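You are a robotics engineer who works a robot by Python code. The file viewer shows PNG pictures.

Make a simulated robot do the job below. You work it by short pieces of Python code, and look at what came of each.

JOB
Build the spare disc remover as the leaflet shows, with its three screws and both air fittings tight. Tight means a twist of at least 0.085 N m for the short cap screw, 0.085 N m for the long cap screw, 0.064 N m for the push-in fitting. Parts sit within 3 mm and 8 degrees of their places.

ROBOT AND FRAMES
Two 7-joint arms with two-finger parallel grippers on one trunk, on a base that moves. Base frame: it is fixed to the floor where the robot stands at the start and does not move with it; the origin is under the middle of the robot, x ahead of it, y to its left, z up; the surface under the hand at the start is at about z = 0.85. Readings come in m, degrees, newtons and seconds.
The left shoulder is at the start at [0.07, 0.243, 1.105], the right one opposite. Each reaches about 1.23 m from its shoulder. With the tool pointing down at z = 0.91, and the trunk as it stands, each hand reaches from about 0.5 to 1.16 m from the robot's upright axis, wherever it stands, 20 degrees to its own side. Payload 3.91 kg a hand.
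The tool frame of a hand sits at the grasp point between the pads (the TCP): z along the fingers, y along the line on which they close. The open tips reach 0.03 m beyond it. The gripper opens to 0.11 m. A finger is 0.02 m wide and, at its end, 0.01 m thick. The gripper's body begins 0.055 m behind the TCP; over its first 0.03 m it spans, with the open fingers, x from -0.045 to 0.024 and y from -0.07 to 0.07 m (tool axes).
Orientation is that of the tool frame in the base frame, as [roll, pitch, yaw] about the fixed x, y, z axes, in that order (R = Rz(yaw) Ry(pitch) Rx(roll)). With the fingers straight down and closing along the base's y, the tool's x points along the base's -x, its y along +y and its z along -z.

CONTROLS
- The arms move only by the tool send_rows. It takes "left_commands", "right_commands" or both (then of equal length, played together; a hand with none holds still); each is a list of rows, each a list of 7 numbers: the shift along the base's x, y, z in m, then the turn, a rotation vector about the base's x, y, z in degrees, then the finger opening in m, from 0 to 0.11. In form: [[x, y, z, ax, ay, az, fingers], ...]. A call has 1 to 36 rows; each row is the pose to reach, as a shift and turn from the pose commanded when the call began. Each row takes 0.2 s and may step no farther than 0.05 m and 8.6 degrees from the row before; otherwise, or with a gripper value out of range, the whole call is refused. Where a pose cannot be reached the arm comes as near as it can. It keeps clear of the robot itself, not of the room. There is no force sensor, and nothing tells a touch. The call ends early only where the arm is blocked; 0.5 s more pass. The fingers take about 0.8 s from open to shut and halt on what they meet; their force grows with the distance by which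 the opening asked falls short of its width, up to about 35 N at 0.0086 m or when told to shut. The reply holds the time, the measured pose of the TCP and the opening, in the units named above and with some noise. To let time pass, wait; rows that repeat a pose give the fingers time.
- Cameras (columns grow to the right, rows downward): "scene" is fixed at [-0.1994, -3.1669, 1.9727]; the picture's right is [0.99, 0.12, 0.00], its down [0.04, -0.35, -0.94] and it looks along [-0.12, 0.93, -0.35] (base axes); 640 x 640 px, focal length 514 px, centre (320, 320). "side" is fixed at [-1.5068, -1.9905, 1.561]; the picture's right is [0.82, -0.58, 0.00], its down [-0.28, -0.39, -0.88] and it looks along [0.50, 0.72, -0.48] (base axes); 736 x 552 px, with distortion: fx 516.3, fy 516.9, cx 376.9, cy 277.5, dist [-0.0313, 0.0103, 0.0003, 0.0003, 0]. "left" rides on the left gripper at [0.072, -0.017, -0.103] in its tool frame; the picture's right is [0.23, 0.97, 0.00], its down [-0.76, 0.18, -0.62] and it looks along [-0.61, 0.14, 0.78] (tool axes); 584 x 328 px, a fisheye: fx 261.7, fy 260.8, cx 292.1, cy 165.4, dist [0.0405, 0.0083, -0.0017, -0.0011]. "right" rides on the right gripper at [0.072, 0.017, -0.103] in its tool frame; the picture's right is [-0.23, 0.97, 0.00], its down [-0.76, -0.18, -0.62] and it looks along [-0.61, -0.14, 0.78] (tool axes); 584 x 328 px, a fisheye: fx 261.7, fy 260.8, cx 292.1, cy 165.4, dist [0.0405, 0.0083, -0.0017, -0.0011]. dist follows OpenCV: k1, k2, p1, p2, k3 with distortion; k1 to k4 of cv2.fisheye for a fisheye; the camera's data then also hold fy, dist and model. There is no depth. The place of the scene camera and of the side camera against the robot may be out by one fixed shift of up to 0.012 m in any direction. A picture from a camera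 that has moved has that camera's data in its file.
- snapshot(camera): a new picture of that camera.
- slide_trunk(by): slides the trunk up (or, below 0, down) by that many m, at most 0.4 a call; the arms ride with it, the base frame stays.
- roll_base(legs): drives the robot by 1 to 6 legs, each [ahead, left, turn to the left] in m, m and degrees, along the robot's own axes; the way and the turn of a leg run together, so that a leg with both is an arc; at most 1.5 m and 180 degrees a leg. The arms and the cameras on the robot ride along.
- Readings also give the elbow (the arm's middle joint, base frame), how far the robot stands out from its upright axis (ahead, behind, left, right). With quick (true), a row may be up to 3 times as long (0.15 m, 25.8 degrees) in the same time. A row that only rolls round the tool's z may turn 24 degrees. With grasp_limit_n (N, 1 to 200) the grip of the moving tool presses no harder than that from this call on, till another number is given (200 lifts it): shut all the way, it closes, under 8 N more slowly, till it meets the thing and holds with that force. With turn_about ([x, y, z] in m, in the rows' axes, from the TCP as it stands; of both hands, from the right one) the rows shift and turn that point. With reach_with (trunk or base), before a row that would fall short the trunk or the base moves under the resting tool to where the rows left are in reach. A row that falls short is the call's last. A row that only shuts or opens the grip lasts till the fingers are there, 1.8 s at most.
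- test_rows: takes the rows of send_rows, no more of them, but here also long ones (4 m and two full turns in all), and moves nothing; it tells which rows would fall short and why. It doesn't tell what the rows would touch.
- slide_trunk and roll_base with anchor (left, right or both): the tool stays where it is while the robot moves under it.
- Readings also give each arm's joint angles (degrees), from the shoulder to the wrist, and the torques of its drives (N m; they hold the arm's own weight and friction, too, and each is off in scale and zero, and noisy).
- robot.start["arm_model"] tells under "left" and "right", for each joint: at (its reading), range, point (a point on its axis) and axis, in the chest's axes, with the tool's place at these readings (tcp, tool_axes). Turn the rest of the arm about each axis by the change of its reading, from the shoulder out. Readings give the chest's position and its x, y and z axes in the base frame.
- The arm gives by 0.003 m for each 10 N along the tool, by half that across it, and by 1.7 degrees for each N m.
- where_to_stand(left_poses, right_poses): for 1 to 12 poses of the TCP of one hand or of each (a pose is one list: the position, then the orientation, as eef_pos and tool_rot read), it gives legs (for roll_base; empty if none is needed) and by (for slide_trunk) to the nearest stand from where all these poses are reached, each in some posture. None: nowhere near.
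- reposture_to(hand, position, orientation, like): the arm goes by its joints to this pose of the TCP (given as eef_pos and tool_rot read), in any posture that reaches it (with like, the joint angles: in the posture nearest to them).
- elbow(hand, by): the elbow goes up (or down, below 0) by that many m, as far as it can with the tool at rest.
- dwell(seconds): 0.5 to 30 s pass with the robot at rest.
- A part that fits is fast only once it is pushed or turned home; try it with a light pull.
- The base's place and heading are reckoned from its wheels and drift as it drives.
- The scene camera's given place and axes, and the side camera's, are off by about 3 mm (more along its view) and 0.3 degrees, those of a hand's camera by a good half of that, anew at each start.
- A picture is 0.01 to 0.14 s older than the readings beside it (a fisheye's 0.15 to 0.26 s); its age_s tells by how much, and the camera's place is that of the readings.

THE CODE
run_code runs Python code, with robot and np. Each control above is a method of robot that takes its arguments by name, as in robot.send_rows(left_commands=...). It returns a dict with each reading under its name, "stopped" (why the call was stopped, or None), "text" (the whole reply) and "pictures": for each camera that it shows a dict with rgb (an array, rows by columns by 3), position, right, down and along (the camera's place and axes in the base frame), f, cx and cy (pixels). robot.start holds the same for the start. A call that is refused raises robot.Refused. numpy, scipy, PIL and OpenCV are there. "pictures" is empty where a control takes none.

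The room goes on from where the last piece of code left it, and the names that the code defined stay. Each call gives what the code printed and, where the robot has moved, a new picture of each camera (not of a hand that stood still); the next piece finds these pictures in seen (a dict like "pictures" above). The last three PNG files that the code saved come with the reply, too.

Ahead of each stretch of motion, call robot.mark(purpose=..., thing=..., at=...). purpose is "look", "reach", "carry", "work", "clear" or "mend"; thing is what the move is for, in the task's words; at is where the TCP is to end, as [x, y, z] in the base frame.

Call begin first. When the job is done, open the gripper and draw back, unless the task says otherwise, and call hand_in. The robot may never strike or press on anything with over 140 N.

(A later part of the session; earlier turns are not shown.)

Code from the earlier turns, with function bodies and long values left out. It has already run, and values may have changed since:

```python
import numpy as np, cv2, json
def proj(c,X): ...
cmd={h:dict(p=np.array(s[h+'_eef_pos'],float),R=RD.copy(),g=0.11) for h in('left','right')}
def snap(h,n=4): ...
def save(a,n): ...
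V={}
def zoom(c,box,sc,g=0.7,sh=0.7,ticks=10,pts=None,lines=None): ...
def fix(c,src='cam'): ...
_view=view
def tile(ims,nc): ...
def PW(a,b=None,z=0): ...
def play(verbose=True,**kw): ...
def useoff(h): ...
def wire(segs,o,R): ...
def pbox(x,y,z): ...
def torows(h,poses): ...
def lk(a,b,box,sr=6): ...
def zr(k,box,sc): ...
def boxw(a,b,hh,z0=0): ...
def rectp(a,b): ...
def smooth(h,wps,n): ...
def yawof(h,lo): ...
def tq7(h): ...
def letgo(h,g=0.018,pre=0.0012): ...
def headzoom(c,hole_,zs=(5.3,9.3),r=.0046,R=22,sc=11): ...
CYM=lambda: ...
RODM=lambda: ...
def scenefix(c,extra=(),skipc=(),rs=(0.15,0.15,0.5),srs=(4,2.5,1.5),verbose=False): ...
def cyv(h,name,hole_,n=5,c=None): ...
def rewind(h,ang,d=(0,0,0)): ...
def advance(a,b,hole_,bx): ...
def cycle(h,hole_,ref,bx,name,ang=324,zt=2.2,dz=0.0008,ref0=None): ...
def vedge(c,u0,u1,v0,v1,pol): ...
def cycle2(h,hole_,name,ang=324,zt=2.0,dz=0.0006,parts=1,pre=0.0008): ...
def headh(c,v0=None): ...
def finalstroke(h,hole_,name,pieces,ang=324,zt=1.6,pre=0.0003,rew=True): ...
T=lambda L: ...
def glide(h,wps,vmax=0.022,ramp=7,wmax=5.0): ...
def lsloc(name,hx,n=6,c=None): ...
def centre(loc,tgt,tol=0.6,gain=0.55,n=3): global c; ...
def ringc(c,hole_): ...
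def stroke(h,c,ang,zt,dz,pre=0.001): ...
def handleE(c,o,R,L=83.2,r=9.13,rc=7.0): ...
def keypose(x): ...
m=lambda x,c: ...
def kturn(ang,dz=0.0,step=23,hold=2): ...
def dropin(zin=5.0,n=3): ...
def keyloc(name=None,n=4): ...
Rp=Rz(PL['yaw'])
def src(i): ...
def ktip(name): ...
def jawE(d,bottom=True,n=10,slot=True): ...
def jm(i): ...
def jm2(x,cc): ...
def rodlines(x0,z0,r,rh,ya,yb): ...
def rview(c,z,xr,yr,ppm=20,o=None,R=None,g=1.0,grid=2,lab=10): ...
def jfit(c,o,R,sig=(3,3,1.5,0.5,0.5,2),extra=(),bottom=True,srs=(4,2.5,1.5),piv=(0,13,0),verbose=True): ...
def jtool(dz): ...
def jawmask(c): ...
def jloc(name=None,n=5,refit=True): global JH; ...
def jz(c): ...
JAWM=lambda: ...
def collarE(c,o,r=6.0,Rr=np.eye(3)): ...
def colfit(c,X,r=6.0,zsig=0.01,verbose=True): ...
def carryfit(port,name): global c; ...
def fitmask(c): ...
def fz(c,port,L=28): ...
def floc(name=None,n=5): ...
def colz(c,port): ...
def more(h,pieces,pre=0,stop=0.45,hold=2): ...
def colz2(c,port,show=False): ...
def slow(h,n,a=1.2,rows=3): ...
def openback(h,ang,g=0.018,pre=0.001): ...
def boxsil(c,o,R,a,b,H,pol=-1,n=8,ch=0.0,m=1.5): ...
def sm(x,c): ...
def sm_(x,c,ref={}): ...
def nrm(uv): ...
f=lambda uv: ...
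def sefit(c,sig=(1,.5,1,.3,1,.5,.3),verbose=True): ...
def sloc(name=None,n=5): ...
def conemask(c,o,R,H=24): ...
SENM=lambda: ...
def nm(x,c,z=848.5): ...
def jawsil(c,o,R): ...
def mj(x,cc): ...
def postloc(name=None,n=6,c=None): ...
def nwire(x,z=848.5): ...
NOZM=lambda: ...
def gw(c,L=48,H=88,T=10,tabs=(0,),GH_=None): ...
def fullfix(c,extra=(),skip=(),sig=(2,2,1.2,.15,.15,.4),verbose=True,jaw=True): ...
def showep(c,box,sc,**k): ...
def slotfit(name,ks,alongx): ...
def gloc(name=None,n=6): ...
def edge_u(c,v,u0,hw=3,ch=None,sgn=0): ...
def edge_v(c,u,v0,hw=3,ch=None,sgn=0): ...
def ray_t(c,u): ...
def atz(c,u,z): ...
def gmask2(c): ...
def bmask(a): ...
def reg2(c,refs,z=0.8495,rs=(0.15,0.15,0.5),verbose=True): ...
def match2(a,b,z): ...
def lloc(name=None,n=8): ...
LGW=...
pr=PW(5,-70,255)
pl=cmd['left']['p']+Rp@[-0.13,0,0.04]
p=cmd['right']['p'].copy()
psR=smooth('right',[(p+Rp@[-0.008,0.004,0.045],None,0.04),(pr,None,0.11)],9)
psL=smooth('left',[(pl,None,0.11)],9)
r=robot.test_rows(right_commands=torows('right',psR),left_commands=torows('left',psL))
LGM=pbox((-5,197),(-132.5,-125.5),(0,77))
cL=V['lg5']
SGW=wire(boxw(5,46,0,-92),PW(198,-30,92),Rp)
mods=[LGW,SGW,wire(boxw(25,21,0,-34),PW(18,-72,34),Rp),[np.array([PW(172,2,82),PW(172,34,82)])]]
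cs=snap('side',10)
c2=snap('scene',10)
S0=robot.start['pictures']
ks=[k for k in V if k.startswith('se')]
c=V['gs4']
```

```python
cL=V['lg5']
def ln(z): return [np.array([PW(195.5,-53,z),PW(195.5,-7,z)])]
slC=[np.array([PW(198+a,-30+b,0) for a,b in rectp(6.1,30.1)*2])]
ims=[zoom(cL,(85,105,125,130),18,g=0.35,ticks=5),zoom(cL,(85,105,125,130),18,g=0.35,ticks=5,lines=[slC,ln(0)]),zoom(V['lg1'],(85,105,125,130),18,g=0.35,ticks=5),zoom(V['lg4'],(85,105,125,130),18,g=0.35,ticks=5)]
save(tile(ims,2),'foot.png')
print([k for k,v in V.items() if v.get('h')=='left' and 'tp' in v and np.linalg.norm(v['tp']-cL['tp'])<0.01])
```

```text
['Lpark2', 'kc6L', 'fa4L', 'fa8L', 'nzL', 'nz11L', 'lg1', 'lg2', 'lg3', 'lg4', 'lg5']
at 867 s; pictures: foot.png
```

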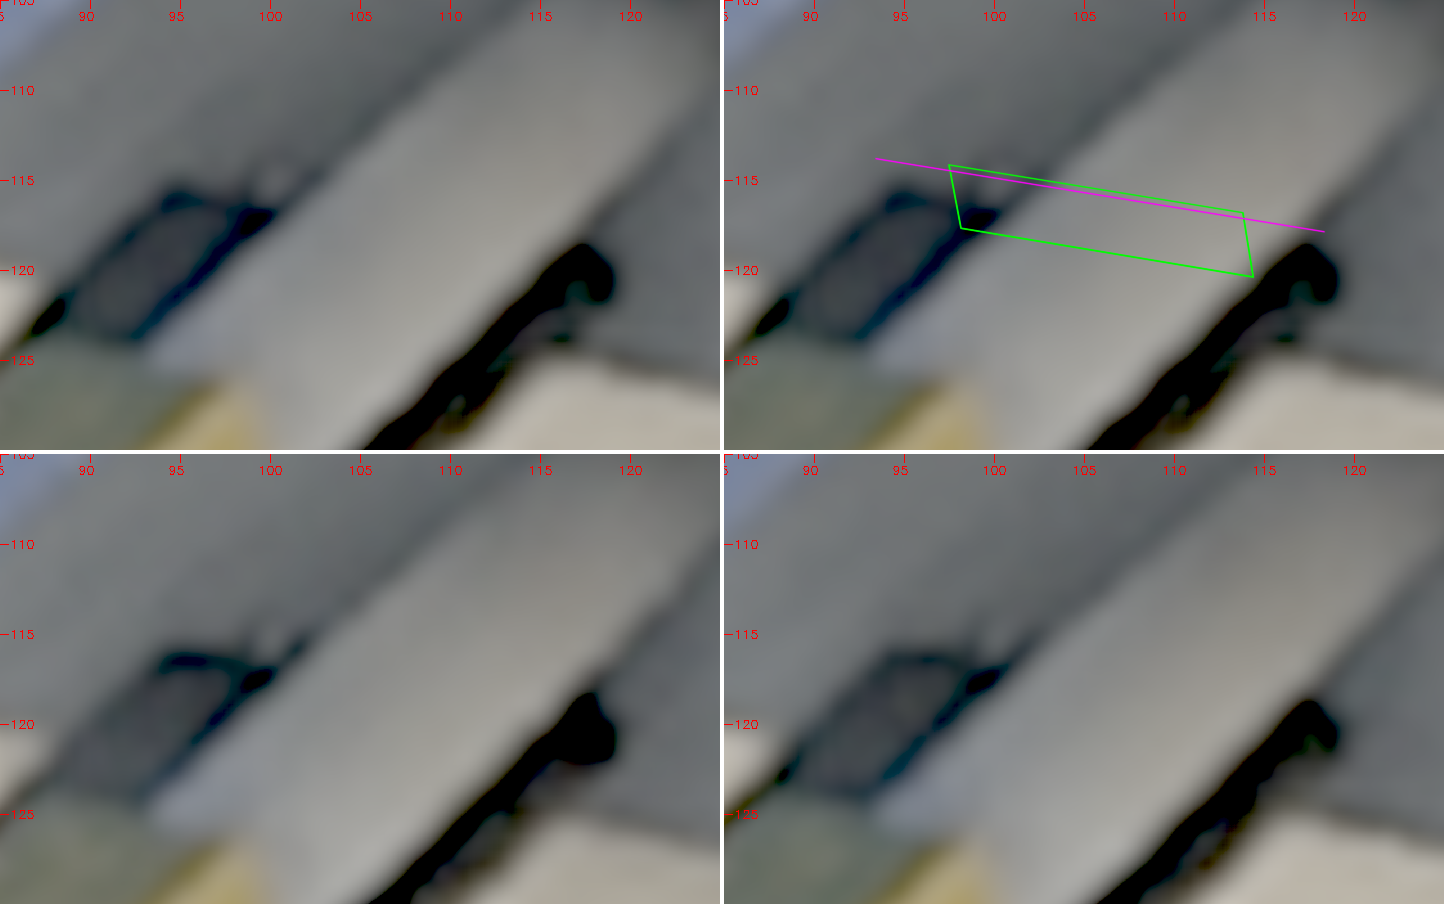

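```python
ks=['Lpark2','kc6L','fa8L','nzL','lg1','lg5']
for k in ks: print(k,lk(V['lg5'],V[k],(122,100,145,132)))
save(tile([zoom(V[k],(88,107,124,127),15,g=0.5,sh=0.0,ticks=5) for k in ks],3),'foot2.png')
np.set_printoptions(linewidth=200)
for k in ['fa8L','lg5']:
    print(k); im=np.asarray(V[k]['rgb'],np.float32).mean(2); print('    ',np.arange(92,105))
    for v in range(111,121): print(v,np.round(im[v,92:105]).astype(int))
cL=V['lg5']; print(proj(cL,[PW(195,-45,0),PW(195.5,-45,0),PW(195.5,-45,3),PW(201,-45,0),PW(195.5,-53,0),PW(195.5,-53,3)]))
```

```text
Lpark2 (array([1.323 , 0.0758]), np.float32(0.9534168))
kc6L (array([ 0.1616, -0.1292]), np.float32(0.97304726))
fa8L (array([-0.4007,  0.0301]), np.float32(0.9565163))
nzL (array([-0.188 ,  0.1455]), np.float32(0.9701816))
lg1 (array([0.1198, 0.1024]), np.float32(0.9645234))
lg5 (array([0., 0.]), np.float32(1.0))
fa8L
     [ 92  93  94  95  96  97  98  99 100 101 102 103 104]
111 [33 33 33 33 33 33 32 32 31 31 31 30 30]
112 [34 34 34 33 33 32 32 32 31 31 30 30 30]
113 [34 34 34 33 32 32 32 32 32 32 31 28 29]
114 [34 34 34 33 32 33 31 28 29 31 29 28 31]
115 [34 34 32 33 33 32 28 18 17 18 20 29 34]
116 [34 34 34 33 33 33 26 10  3  7 19 32 37]
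117 [35 34 34 33 33 33 27 11  7 19 30 37 39]
118 [35 35 34 34 33 33 30 21 23 33 38 40 40]
119 [35 34 34 34 33 33 34 34 36 40 41 42 44]
120 [33 33 32 33 33 34 38 42 42 43 44 44 46]
lg5
     [ 92  93  94  95  96  97  98  99 100 101 102 103 104]
111 [25 25 24 23 20 19 19 19 18 17 16 15 14]
112 [26 25 23 21 19 18 18 18 17 15 15 14 14]
113 [26 23 21 20 18 17 17 16 14 13 14 14 14]
114 [24 21 19 18 16 15 15 12 12 12 12 13 20]
115 [22 18 12  9 10 11 10  9 13 13 11 16 29]
116 [19 12  5  3  4  4  4  5  9 10 17 29 37]
117 [11  5  4  4  4  3  3  3  5 15 29 36 40]
118 [ 5  4  4  4  4  3  3  6 17 29 37 39 41]
119 [ 4  4  4  5  4  3  8 20 33 39 41 41 43]
120 [ 5  5  5  5  4  8 22 36 42 43 44 45 46]
[[ 97.5051 114.1658]
 [ 97.5595 114.4565]
 [ 96.4681 115.4336]
 [ 98.1608 117.6296]
 [ 93.397  113.7847]
 [ 92.2944 114.7542]]
at 867 s; pictures: foot2.png
```

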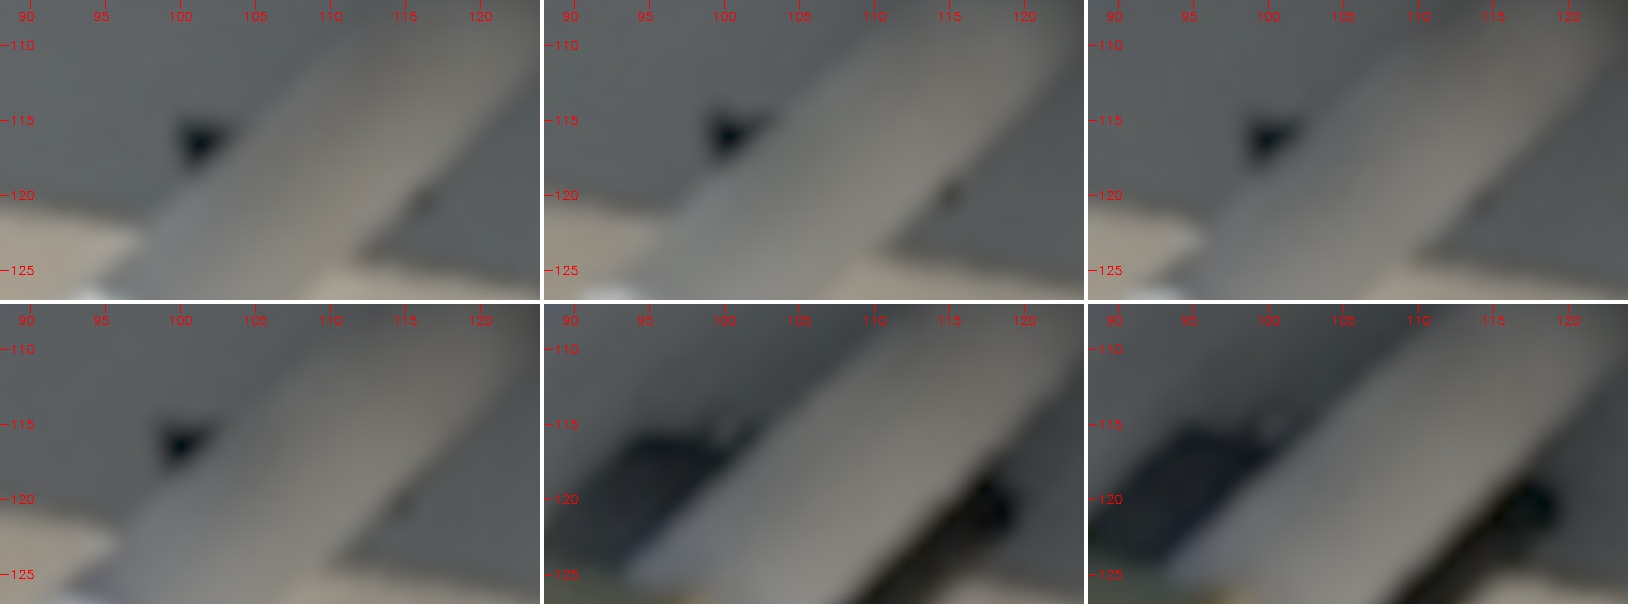

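Request:
hand_in()

```text
Handed in.
```

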